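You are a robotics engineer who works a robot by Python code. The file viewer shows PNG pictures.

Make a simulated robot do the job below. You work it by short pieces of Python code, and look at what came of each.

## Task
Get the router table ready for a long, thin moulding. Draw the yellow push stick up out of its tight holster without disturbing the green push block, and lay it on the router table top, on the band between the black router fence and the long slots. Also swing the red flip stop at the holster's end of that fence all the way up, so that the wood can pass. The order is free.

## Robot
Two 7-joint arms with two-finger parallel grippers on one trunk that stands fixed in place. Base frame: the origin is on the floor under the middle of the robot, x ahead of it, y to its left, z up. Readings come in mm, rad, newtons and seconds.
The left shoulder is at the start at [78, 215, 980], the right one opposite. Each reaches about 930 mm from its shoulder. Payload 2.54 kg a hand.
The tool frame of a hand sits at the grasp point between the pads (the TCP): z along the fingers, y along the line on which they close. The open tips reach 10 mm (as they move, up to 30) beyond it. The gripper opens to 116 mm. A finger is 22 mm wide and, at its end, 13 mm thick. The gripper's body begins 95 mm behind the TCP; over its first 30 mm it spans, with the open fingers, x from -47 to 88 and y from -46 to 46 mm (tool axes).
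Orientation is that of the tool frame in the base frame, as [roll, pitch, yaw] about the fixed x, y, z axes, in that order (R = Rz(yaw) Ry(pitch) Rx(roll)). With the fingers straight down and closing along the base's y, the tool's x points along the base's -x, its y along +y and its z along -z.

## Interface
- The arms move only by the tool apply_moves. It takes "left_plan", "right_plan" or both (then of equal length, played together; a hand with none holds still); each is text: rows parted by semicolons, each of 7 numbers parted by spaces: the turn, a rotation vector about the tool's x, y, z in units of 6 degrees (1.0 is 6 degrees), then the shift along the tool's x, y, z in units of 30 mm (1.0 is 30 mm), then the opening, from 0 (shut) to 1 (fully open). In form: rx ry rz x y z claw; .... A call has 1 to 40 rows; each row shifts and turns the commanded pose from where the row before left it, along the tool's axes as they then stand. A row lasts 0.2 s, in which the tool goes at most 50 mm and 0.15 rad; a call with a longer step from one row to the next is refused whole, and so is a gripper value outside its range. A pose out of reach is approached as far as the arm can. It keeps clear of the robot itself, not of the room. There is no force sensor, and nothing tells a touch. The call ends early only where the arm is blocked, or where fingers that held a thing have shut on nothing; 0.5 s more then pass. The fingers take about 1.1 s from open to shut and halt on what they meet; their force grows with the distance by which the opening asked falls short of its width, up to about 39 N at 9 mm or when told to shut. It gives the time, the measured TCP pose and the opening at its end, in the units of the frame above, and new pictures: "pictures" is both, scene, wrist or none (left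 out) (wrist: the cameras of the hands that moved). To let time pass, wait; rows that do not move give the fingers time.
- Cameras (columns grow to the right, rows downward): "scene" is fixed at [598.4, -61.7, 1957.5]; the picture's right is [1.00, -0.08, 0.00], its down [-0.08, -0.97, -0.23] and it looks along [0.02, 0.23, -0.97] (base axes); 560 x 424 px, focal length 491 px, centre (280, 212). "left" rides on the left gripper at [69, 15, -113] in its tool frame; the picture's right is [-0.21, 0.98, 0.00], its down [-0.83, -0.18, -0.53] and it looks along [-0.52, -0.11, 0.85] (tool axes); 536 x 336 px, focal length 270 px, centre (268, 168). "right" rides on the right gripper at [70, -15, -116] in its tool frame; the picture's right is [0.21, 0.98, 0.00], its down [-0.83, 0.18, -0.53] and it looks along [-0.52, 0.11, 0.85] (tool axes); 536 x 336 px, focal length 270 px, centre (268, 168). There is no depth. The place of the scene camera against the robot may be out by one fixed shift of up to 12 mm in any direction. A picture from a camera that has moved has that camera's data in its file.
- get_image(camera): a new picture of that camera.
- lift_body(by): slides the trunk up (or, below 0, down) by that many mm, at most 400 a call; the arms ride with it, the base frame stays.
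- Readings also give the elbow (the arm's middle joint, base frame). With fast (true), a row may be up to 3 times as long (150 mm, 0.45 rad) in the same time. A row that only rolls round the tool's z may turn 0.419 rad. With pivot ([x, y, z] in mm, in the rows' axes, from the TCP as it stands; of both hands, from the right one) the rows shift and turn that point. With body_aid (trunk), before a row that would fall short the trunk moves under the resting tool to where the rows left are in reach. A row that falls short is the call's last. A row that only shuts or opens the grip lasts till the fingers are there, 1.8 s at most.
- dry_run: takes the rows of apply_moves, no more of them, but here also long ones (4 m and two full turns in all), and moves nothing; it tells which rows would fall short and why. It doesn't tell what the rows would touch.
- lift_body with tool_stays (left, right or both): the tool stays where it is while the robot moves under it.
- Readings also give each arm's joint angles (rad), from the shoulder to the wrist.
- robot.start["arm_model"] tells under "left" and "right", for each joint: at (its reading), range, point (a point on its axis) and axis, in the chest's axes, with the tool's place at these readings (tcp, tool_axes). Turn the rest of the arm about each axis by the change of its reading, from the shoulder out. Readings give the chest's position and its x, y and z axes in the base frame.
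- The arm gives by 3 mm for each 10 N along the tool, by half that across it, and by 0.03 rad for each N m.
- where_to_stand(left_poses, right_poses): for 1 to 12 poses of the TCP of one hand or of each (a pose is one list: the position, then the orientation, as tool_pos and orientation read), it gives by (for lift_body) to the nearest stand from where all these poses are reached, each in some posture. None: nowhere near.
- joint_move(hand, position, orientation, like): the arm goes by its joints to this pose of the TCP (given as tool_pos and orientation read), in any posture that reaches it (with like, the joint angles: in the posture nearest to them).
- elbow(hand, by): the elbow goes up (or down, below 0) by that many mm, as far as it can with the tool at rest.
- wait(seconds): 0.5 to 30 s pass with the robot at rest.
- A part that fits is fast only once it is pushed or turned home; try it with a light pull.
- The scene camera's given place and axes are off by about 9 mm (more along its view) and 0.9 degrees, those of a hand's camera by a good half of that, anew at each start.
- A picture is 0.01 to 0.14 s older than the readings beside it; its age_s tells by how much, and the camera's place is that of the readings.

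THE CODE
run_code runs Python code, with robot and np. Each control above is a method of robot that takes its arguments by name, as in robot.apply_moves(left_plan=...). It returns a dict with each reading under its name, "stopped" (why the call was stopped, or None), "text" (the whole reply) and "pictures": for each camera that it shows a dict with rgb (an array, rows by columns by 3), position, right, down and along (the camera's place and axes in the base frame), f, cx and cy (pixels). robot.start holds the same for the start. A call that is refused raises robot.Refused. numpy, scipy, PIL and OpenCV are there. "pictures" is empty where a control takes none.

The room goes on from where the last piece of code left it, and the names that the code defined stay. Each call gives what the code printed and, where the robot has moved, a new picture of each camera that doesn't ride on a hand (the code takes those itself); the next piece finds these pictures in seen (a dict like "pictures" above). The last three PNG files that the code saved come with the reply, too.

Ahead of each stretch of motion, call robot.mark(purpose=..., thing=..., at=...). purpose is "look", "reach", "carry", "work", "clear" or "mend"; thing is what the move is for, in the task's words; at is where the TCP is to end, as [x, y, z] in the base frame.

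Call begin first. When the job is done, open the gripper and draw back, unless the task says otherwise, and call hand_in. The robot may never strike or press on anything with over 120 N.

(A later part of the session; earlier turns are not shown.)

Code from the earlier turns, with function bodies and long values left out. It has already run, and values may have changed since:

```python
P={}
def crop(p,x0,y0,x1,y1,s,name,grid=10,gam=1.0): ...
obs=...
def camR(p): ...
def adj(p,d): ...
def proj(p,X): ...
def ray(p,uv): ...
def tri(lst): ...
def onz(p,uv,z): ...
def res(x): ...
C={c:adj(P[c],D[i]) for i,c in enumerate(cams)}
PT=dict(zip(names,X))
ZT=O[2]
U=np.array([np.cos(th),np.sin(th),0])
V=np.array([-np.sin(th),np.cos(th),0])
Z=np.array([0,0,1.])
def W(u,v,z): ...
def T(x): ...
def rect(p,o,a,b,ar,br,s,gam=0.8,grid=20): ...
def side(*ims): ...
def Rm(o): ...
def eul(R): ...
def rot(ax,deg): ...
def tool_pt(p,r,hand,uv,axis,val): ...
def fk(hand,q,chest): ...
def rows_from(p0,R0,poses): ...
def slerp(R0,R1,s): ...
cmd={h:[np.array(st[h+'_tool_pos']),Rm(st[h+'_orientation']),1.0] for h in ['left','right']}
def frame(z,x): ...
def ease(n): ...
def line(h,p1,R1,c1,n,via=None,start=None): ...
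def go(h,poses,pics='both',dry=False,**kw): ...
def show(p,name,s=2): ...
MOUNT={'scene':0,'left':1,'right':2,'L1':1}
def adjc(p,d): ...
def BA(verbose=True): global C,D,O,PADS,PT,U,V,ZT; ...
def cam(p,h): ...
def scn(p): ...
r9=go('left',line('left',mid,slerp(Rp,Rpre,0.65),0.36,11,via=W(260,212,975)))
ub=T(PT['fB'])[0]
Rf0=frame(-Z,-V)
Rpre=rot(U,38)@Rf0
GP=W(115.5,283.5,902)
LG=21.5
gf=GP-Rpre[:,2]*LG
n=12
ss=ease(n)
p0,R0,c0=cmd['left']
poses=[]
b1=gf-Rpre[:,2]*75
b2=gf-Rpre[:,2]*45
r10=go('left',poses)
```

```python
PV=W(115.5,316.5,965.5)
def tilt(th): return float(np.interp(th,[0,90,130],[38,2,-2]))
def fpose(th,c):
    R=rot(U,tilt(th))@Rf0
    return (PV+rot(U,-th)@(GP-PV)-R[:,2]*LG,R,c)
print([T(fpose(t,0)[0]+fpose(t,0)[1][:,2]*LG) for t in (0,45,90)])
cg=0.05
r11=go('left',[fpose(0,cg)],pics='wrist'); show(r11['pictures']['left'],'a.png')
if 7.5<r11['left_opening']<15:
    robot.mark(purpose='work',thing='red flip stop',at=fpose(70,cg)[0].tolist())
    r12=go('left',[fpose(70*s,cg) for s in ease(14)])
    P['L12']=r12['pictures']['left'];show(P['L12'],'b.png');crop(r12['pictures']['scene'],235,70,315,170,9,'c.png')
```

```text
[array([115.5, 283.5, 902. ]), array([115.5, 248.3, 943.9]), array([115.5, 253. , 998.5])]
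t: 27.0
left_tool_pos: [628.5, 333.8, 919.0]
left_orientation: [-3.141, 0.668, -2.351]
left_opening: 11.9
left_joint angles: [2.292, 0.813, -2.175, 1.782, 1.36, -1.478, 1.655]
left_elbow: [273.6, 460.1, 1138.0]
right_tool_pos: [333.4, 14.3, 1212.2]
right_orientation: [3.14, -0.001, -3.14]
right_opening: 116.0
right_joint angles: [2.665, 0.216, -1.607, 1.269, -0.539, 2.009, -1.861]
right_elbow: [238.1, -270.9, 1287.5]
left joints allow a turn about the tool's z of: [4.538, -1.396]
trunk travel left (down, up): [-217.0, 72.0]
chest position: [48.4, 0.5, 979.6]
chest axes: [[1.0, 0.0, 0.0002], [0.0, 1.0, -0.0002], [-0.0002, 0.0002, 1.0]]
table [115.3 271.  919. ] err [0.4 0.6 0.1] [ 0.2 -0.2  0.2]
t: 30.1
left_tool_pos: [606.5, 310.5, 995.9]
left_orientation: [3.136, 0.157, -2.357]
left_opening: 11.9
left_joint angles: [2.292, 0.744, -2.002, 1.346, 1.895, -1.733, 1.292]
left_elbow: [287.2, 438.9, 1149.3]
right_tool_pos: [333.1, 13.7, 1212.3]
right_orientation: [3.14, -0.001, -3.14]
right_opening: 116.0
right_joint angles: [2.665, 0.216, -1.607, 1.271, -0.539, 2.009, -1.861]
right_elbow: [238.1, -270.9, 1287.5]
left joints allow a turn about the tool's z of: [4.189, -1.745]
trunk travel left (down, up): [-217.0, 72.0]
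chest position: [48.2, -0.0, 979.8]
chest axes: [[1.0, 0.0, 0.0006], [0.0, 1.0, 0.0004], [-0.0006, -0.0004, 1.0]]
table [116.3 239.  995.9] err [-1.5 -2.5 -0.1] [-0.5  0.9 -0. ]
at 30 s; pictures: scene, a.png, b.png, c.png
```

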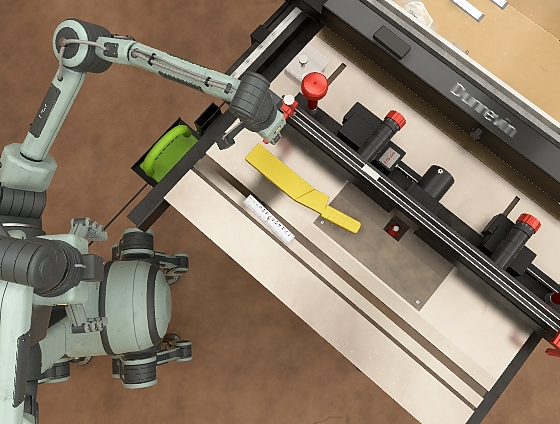

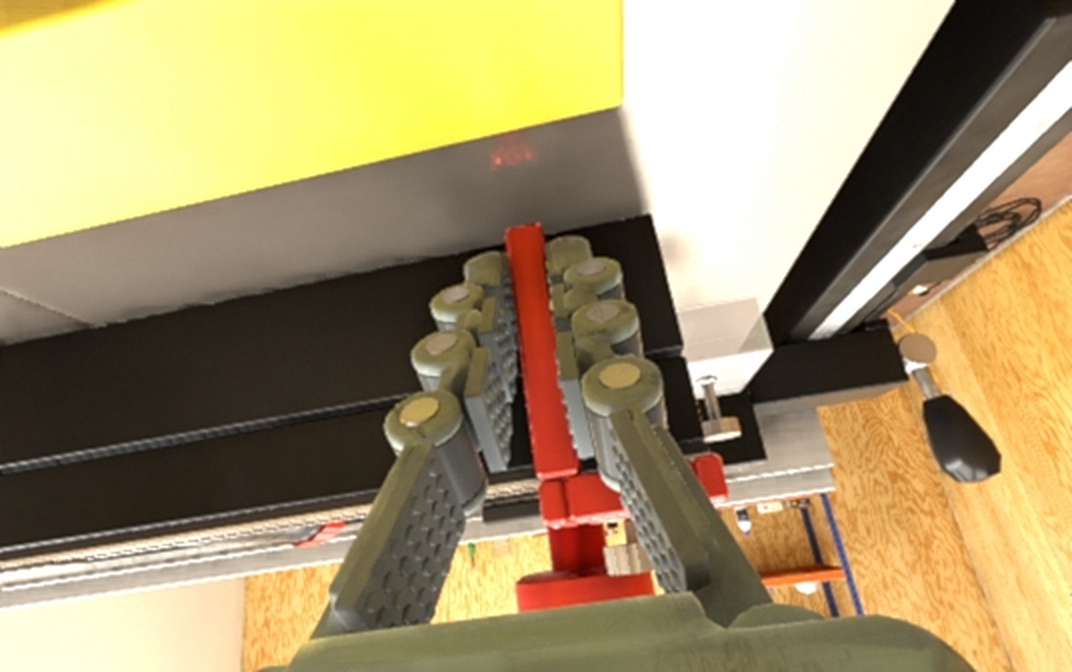

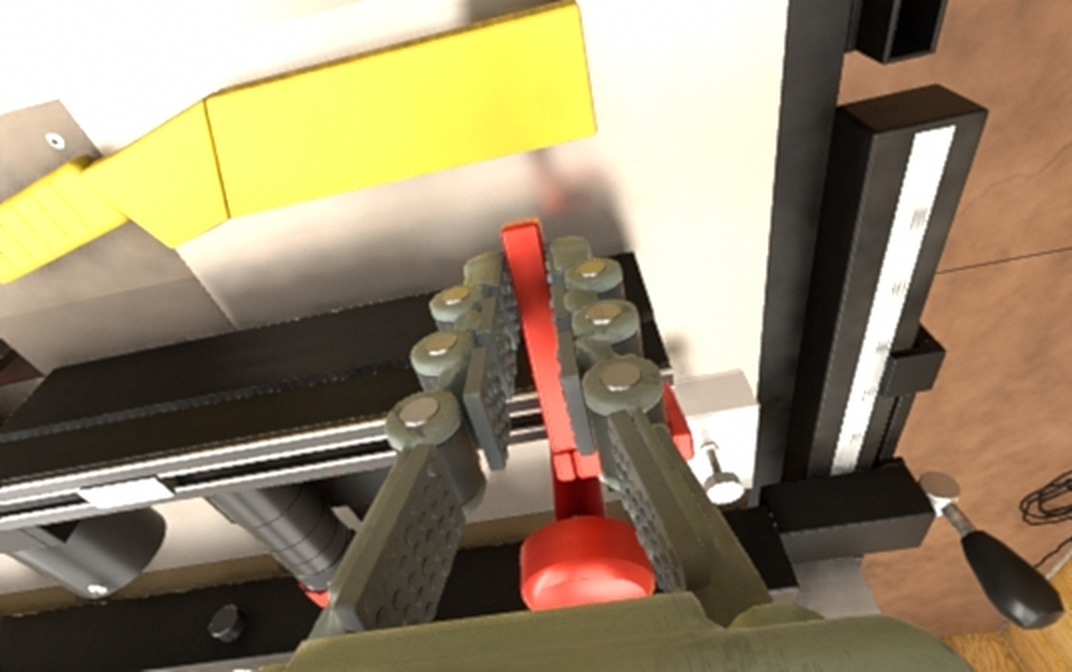

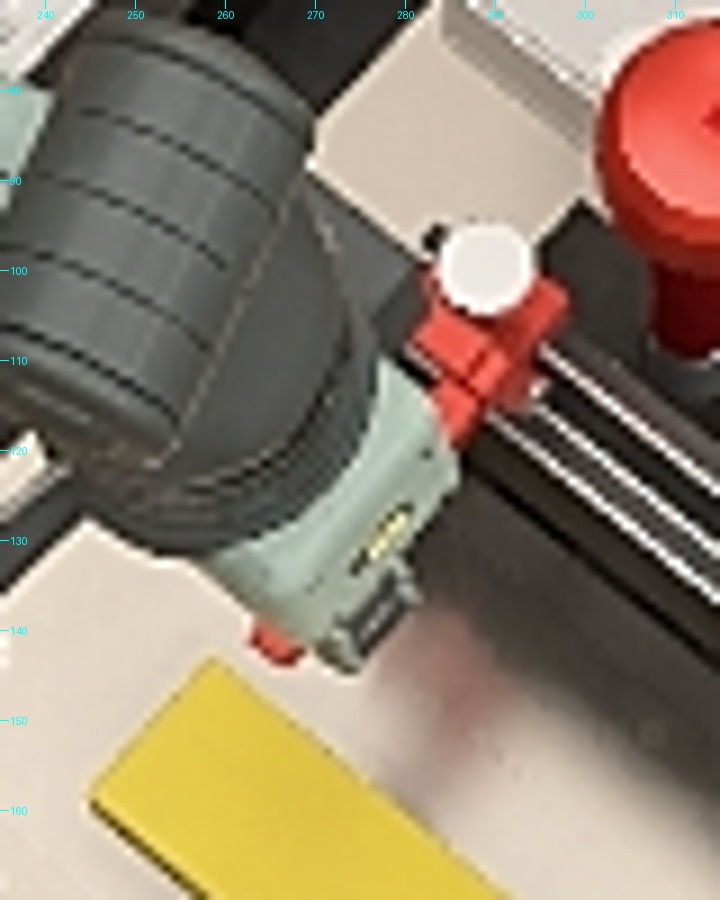

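```python
def fpt(u,v,z,th): return PV+rot(U,-th)@(W(u,v,z)-PV)
def fit_th(p,uv,pt):
    ths=np.arange(-10,200,0.25);e=[np.linalg.norm(proj(p,fpt(*pt,t))-uv) for t in ths];i=int(np.argmin(e));return ths[i],round(e[i],1)
print(fit_th(cam(P['L12'],'left'),(260.3,112),(115.5,279.5,880)),fit_th(C['scene'],(265,142),(115.5,279.5,880)))
print(proj(cam(r11['pictures']['left'],'left'),fpt(115.5,279.5,880,0)))
def lag(r,th):
    gp=np.array(r['left_tool_pos'])+Rm(r['left_orientation'])[:,2]*LG
    d=T(gp)-T(PV);d0=T(GP)-T(PV)
    a=np.degrees(np.arctan2(-d[1],-d[2])-np.arctan2(-d0[1],-d0[2]))%360
    return a,np.hypot(d[1],d[2]),np.radians(th-a)*np.hypot(d0[1],d0[2])
print(lag(r12,70))
robot.mark(purpose='work',thing='red flip stop',at=fpose(93,cg)[0].tolist())
r13=go('left',[fpose(70+23*s,cg) for s in ease(6)])
print(lag(r13,93))
P['L13']=r13['pictures']['left'];show(P['L13'],'b.png');crop(r13['pictures']['scene'],235,70,315,170,9,'c.png')
```

```text
(np.float64(69.5), np.float64(3.6)) (np.float64(70.75), np.float64(0.3))
[259.  110.1]
(np.float64(69.5836630964527), np.float64(74.73534874450797), np.float64(0.5200082860625855))
t: 31.7
left_tool_pos: [614.6, 319.7, 1024.9]
left_orientation: [3.139, 0.016, -2.358]
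left_opening: 11.9
left_joint angles: [2.25, 0.672, -1.96, 1.086, 1.991, -1.859, 1.157]
left_elbow: [304.2, 418.4, 1155.0]
right_tool_pos: [332.5, 14.6, 1212.7]
right_orientation: [3.14, 0.001, -3.14]
right_opening: 116.0
right_joint angles: [2.665, 0.216, -1.607, 1.271, -0.539, 2.009, -1.861]
right_elbow: [238.1, -270.9, 1287.5]
left joints allow a turn about the tool's z of: [4.189, -1.92]
trunk travel left (down, up): [-217.0, 72.0]
chest position: [48.1, 0.2, 979.8]
chest axes: [[1.0, 0.0, 0.0007], [0.0, 1.0, 0.0002], [-0.0007, -0.0002, 1.0]]
table [ 115.5  251.2 1024.9] err [-2.1 -2.1  1.6] [-0.4  0.7 -0.1]
(np.float64(92.80416172278613), np.float64(75.2053793770369), np.float64(0.24460365154217323))
at 32 s; pictures: scene, b.png, c.png
```

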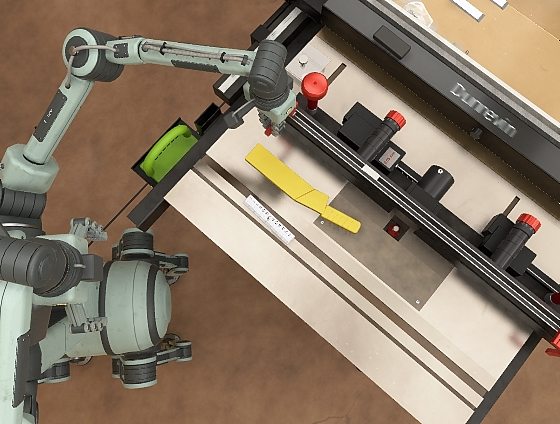

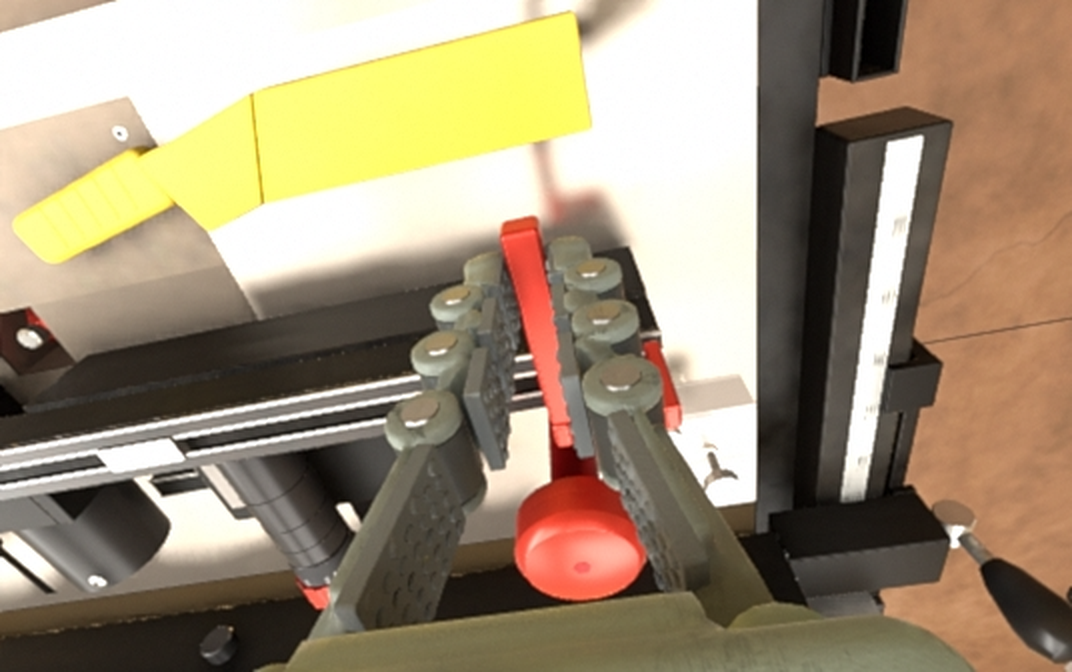

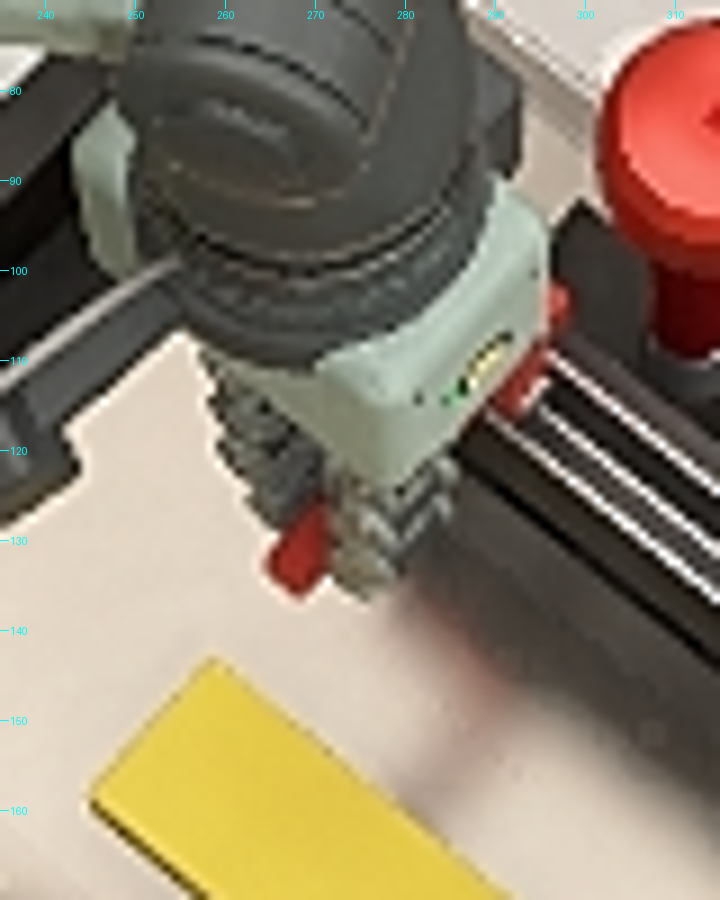

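```python
def tilt(th): return float(np.interp(th,[0,90,130,180],[38,2,2,12]))
def fpose(th,c,k=74.5/71.6):
    R=rot(U,tilt(th))@Rf0
    return (PV+rot(U,-th)@(GP-PV)*k-R[:,2]*LG,R,c)
def tiprow(p):
    a=p['rgb'][60:170,250:270].astype(int);m=(a[...,0]-a[...,1]>85)&(a[...,0]-a[...,2]>85)
    return 60+int(np.argmax(m.sum(1)>=7))
print(tiprow(P['L12']),tiprow(P['L13']))
go('left',[fpose(t,cg) for t in range(100,185,10)],dry=True)
th=93;last=tiprow(P['L13'])
import io,contextlib
while th<120:
    t1=th+9
    robot.mark(purpose='work',thing='red flip stop',at=fpose(t1,cg)[0].tolist())
    with contextlib.redirect_stdout(io.StringIO()) as f: r=go('left',[fpose(th+9*s,cg) for s in (.33,.67,1)])
    print(f.getvalue().splitlines()[-1])
    if r is None: break
    th=t1;L=lag(r,th);tr=tiprow(r['pictures']['left']);print(th,np.array(L),tr,r['stopped'],r['left_opening'],r['left_joint angles'],r['chest axes'])
    r14=r
    if L[2]>2.5 or abs(tr-last)>4 or r['stopped']: break
    last=tr
show(r14['pictures']['left'],'b.png');crop(r14['pictures']['scene'],245,70,325,170,9,'c.png')
```

```text
111 109
every row is in reach
table [ 115.1  255.8 1035.1] err [-2.  -1.5  0.8] [-0.7  0.5 -0. ]
102 [101.1  77.1   1.1] 109 None 11.9 [2.253, 0.654, -1.955, 1.042, 1.983, -1.874, 1.131] [[1.0, 0.0, 0.0004], [0.0, 1.0, -0.0003], [-0.0004, 0.0003, 1.0]]
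table [ 114.1  264.2 1043.6] err [-2.5 -0.5  0.9] [-0.7  0.5 -0. ]
111 [110.   76.8   1.2] 111 None 11.9 [2.248, 0.63, -1.95, 0.974, 1.976, -1.895, 1.089] [[1.0, 0.0, 0.0004], [0.0, 1.0, -0.0001], [-0.0004, 0.0001, 1.0]]
table [ 115.4  274.3 1050.6] err [-1.  -0.9  0.8] [-0.7  0.1  0.1]
120 [119.3  76.    0.8] 114 None 11.9 [2.241, 0.606, -1.946, 0.904, 1.965, -1.911, 1.047] [[1.0, 0.0, 0.0005], [0.0, 1.0, 0.0], [-0.0005, 0.0, 1.0]]
at 35 s; pictures: scene, b.png, c.png
```

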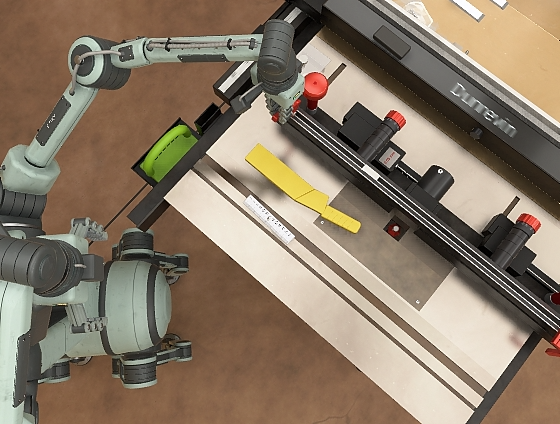

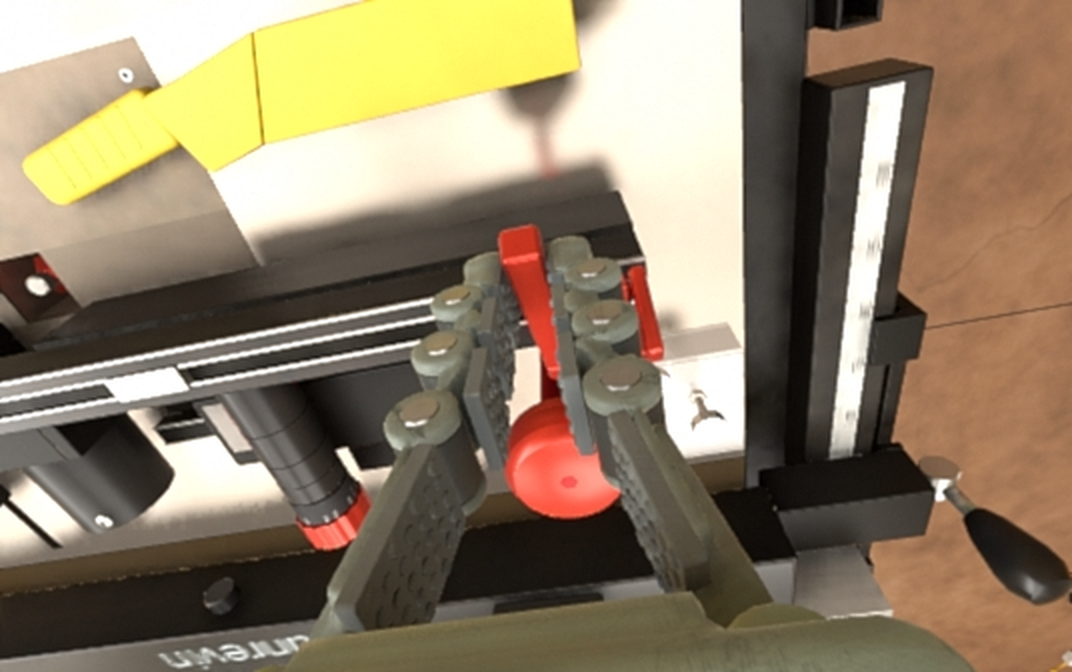

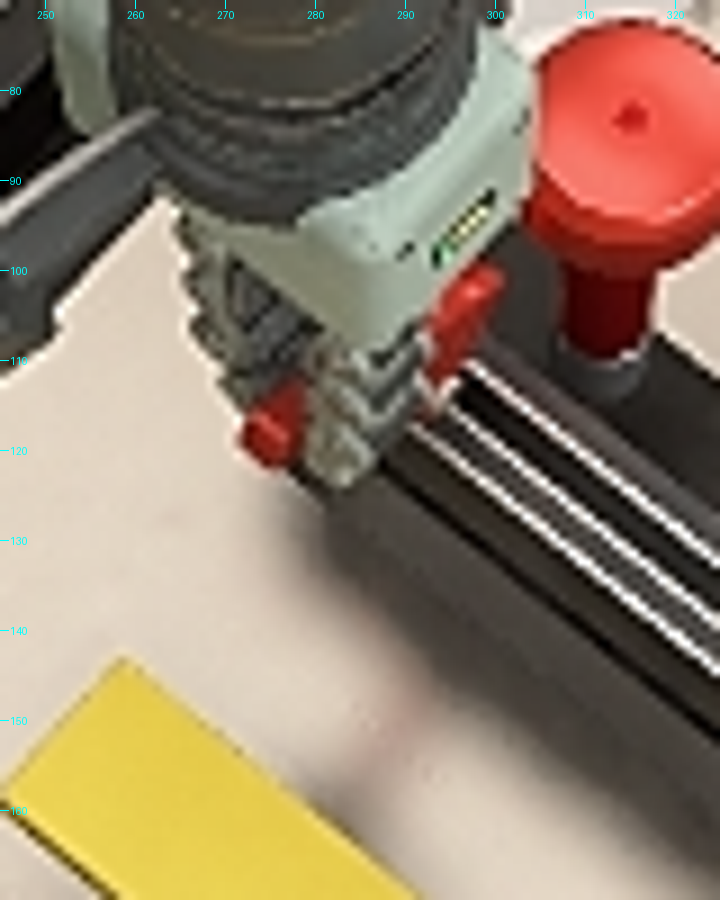

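```python
print(fit_th(C['scene'],(274.8,118.3),(115.5,284.5,880)))
def exprow(r,th):
    c=cam(r['pictures']['left'],'left');return min(proj(c,fpt(115.5,v,880,th))[1] for v in (279.5,289.5))
print(exprow(r13,93),exprow(r14,120))
last=tiprow(r14['pictures']['left'])-exprow(r14,th)
while th<165:
    t1=th+9
    robot.mark(purpose='work',thing='red flip stop',at=fpose(t1,cg)[0].tolist())
    with contextlib.redirect_stdout(io.StringIO()) as f: r=go('left',[fpose(th+9*s,cg) for s in (.33,.67,1)])
    print(f.getvalue().splitlines()[-1])
    if r is None: break
    th=t1;L=lag(r,th);tr=tiprow(r['pictures']['left'])-exprow(r,th);print(th,np.array(L),tr,r['stopped'],r['left_opening'],r['left_joint angles'],r['chest axes'])
    r15=r
    if L[2]>2.5 or abs(tr-last)>3 or r['stopped']: break
    last=tr
show(r15['pictures']['left'],'b.png');crop(r15['pictures']['scene'],255,60,335,160,9,'c.png')
```

```text
(np.float64(119.5), np.float64(0.2))
111.52085709379244 117.5390782791921
table [ 115.6  279.3 1054.1] err [-4.7 -4.8 -1.2] [-0.8  0.7 -0.2]
129 [123.7  76.6   6.6] -25.289488137721662 None 11.9 [2.229, 0.583, -1.946, 0.841, 1.96, -1.929, 1.009] [[1.0, 0.0, 0.0008], [0.0, 1.0, 0.0006], [-0.0008, -0.0006, 1.0]]
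at 36 s; pictures: scene, b.png, c.png
```

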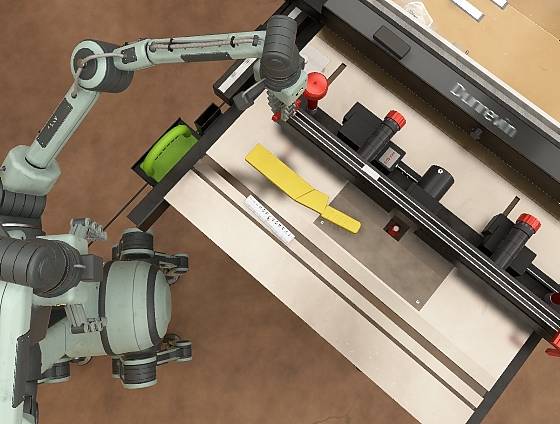

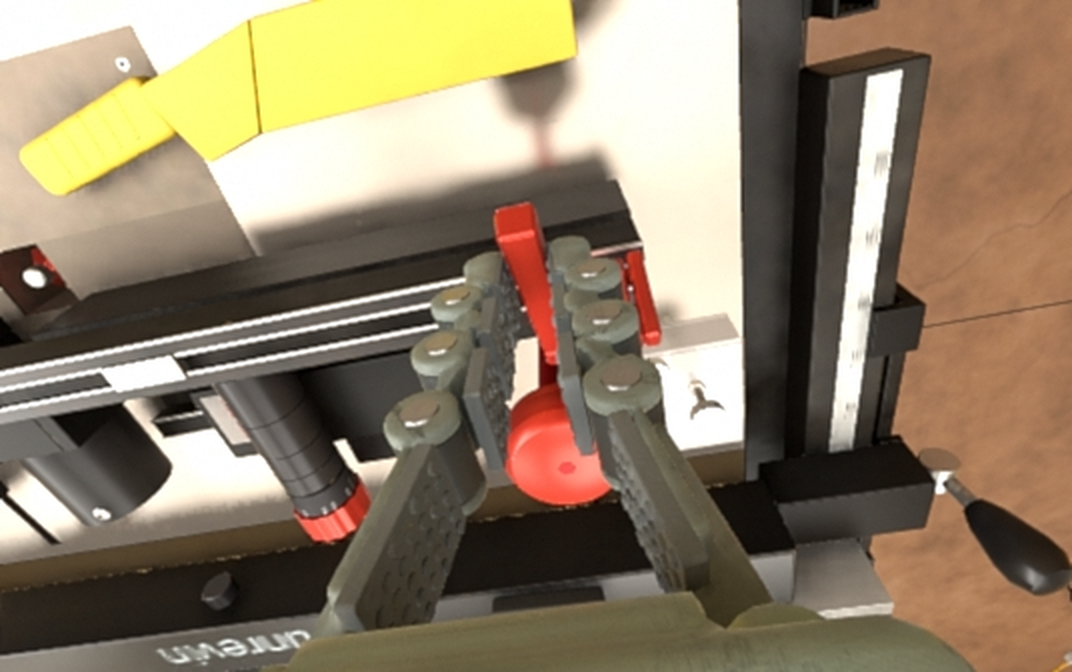

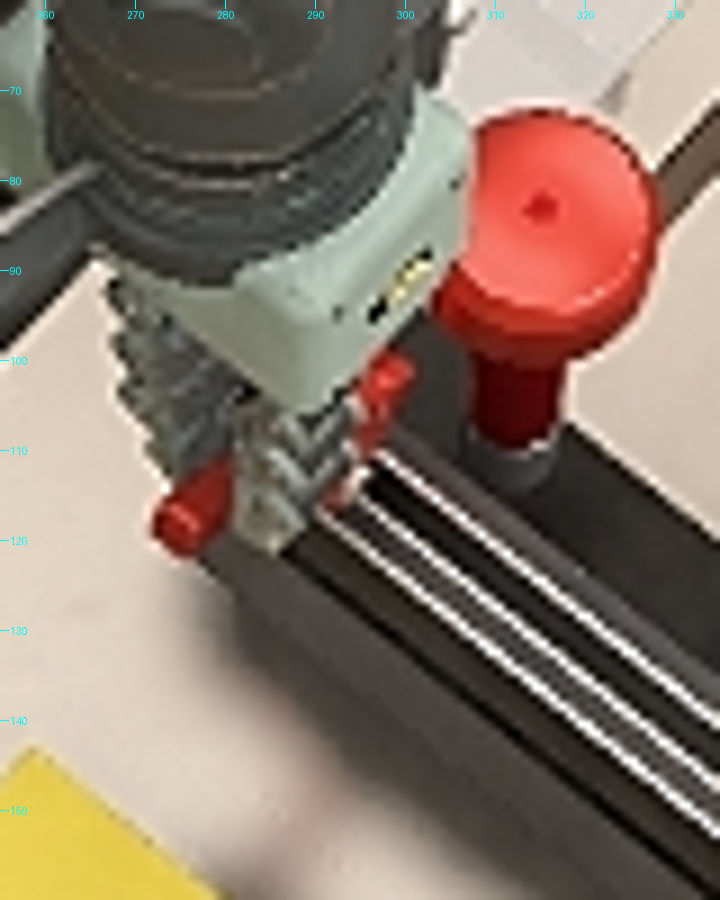

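```python
pe,Re,_=fpose(124,cg,76.4/71.6)
robot.mark(purpose='clear',thing='red flip stop',at=pe.tolist())
r16=go('left',[(pe,Re,cg),(pe,Re,0.35)])
show(r16['pictures']['left'],'b.png');crop(r16['pictures']['scene'],255,60,335,160,9,'c.png')
```

```text
t: 36.8
left_tool_pos: [633.9, 338.8, 1054.7]
left_orientation: [-3.14, 0.035, -2.352]
left_opening: 40.5
left_joint angles: [2.251, 0.586, -1.976, 0.873, 1.97, -1.908, 1.025]
left_elbow: [315.7, 394.7, 1161.1]
right_tool_pos: [333.9, 14.9, 1211.4]
right_orientation: [3.14, -0.001, -3.14]
right_opening: 116.0
right_joint angles: [2.665, 0.218, -1.607, 1.271, -0.539, 2.007, -1.859]
right_elbow: [236.9, -270.6, 1284.9]
left joints allow a turn about the tool's z of: [4.014, -2.094]
trunk travel left (down, up): [-217.0, 72.0]
chest position: [47.0, -0.6, 980.9]
chest axes: [[1.0, 0.0, 0.0], [0.0, 1.0, 0.0], [0.0, 0.0, 1.0]]
table [ 115.6  278.4 1054.7] err [-0.5 -0.7  0.6] [-0.1 -0.1  0.2]
at 37 s; pictures: scene, b.png, c.png
```

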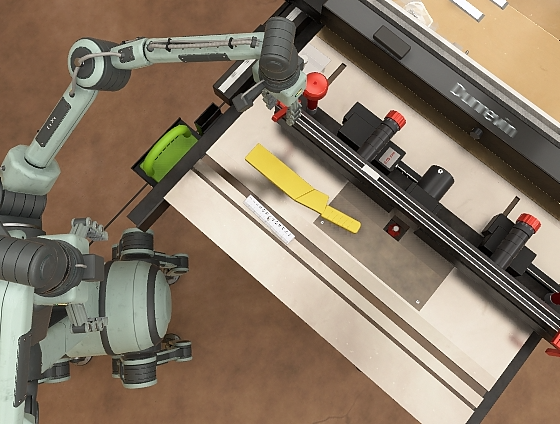

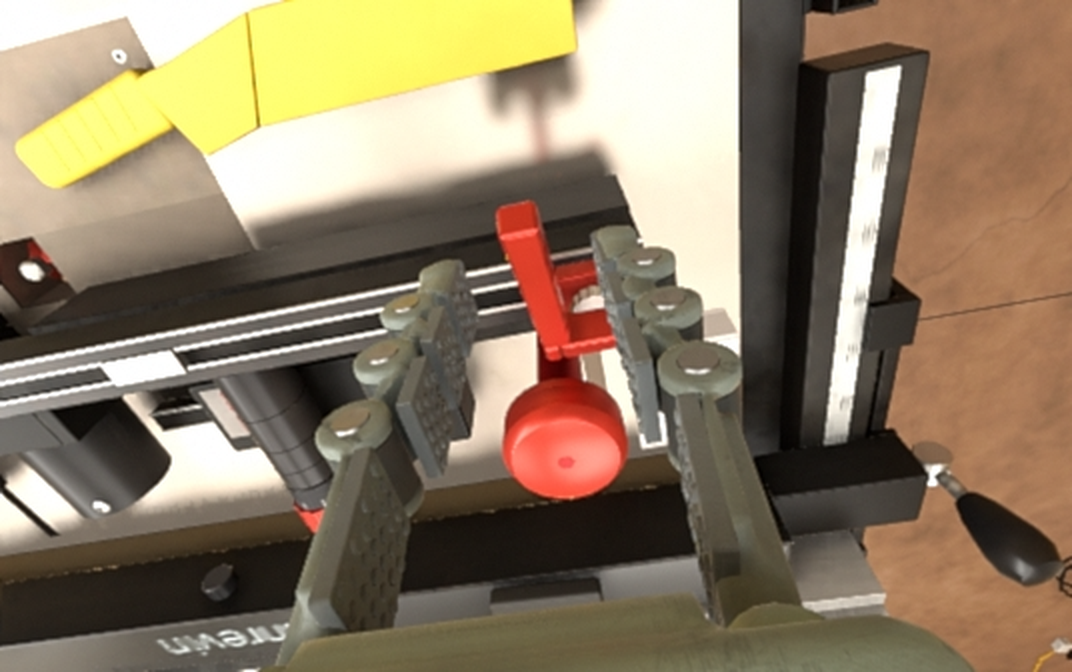

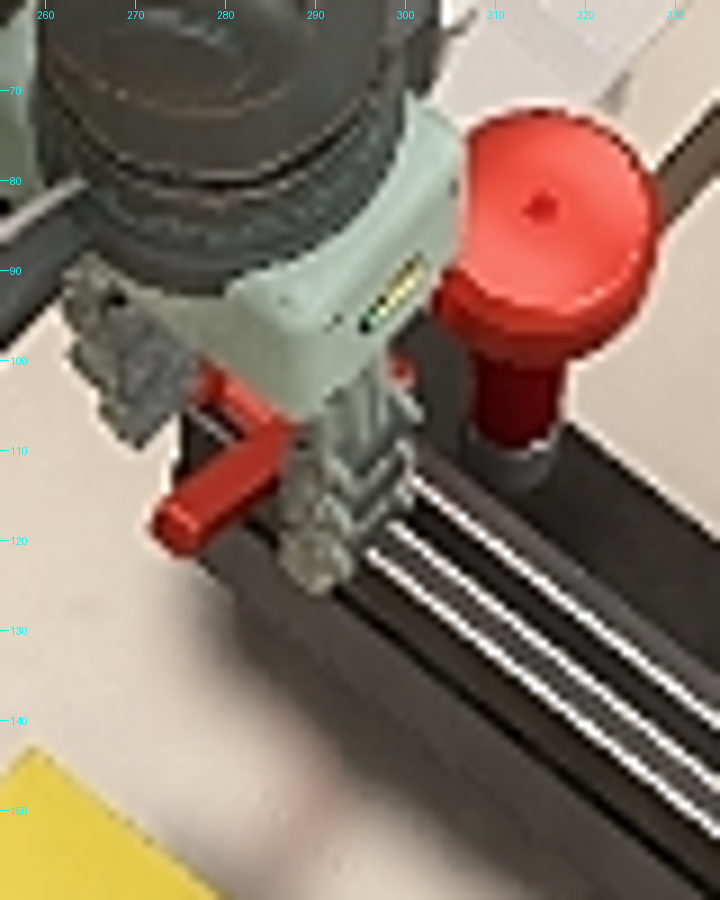

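```python
end=W(30,140,1160)
robot.mark(purpose='clear',thing='red flip stop',at=end.tolist())
r17=go('left',line('left',end,rot(U,18)@Rf0,1.0,9,via=W(115,205,1110)))
show(r17['pictures']['left'],'a.png')
s=robot.get_image(camera='scene')['pictures']['scene']
rect(scn(s),W(0,0,ZT),U,V,(-200,900),(-100,600),1.1,grid=50).save('b.png');crop(s,255,60,335,160,9,'c.png')
```

```text
t: 39.0
left_tool_pos: [476.0, 301.7, 1158.6]
left_orientation: [-3.136, 0.314, -2.354]
left_opening: 116.0
left_joint angles: [2.71, 0.764, -1.991, 1.501, 2.002, -1.997, 1.386]
left_elbow: [197.3, 443.5, 1218.5]
right_tool_pos: [333.8, 14.9, 1211.6]
right_orientation: [3.14, -0.001, -3.14]
right_opening: 116.0
right_joint angles: [2.665, 0.216, -1.607, 1.269, -0.539, 2.009, -1.861]
right_elbow: [236.9, -270.6, 1284.9]
left joints allow a turn about the tool's z of: [4.363, -1.745]
trunk travel left (down, up): [-217.0, 72.0]
chest position: [46.9, -0.6, 980.6]
chest axes: [[1.0, 0.0, 0.0001], [0.0, 1.0, 0.0], [-0.0001, 0.0, 1.0]]
table [  30.1  140.5 1158.6] err [ 0.5  0.3 -1.4] [-0.2 -0.2 -0. ]
at 39 s; pictures: scene, a.png, b.png, c.png
```

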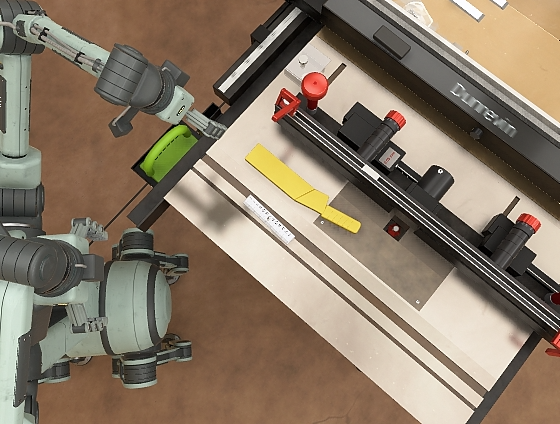

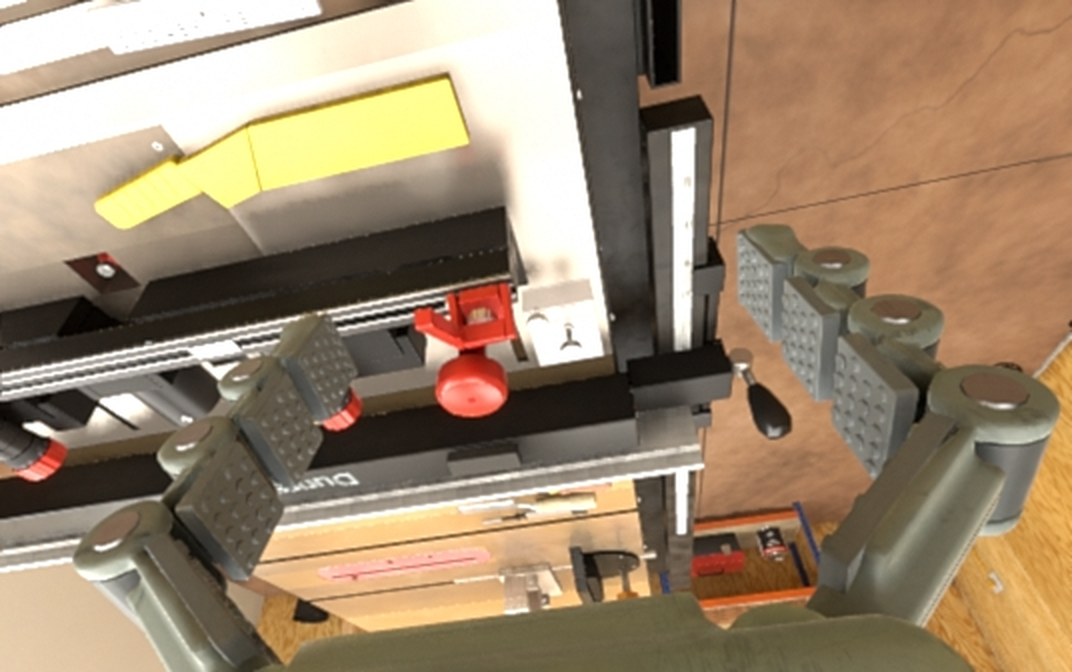

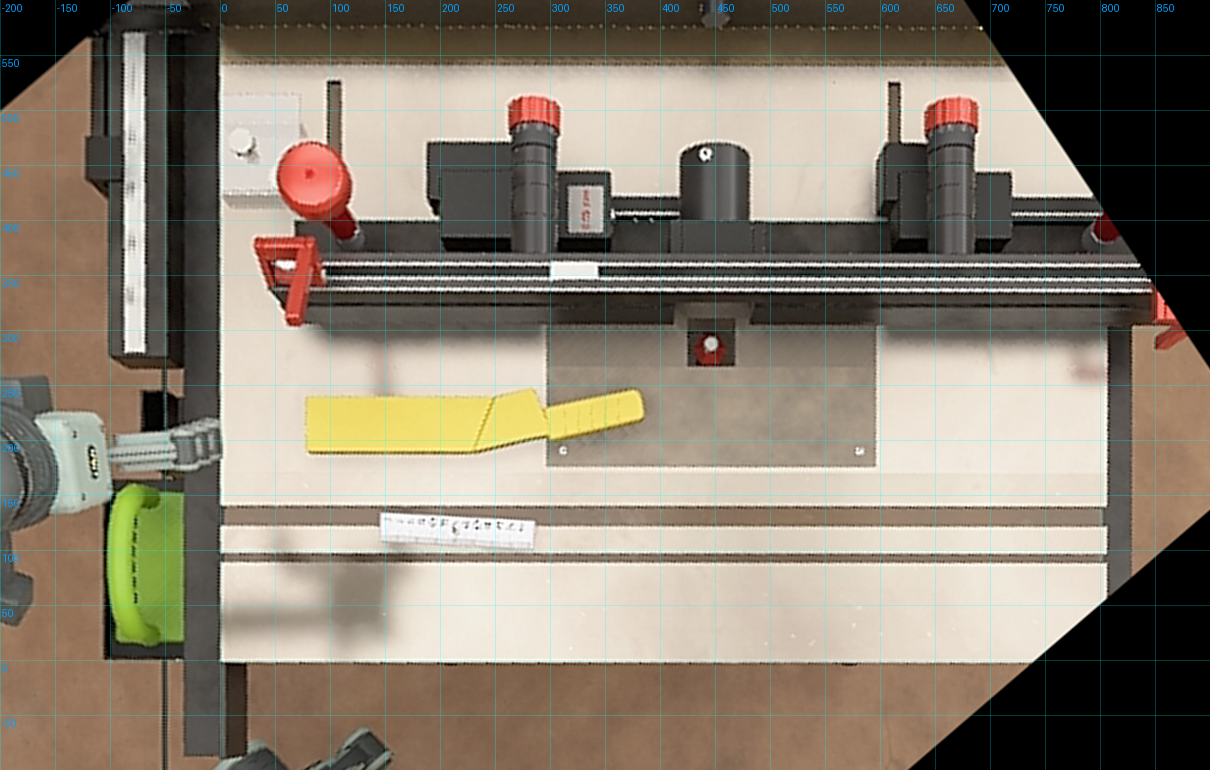

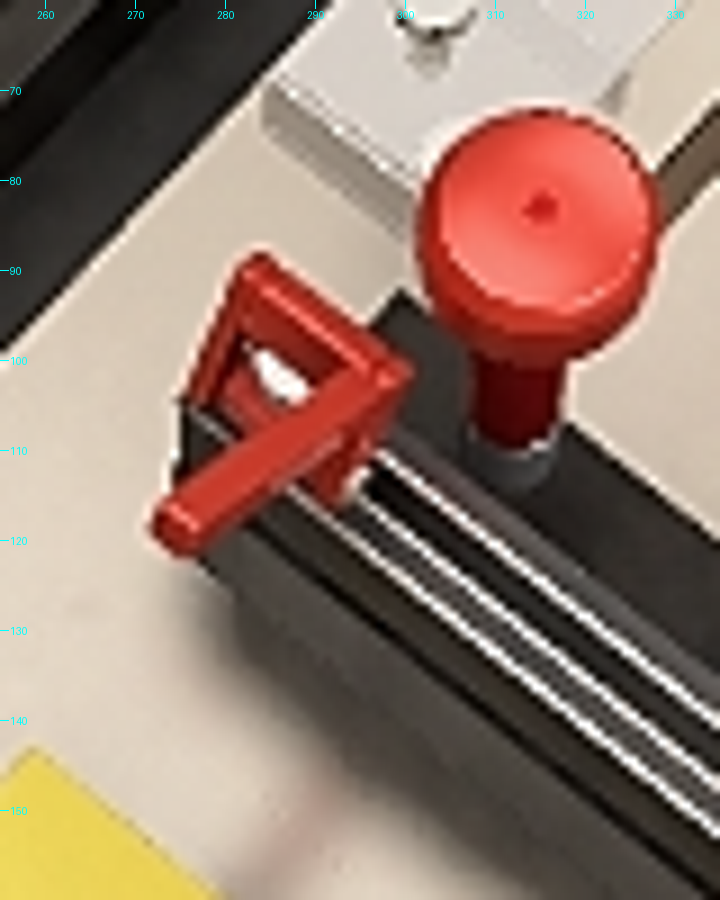

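Request:
hand_in()

```text
Handed in.
```

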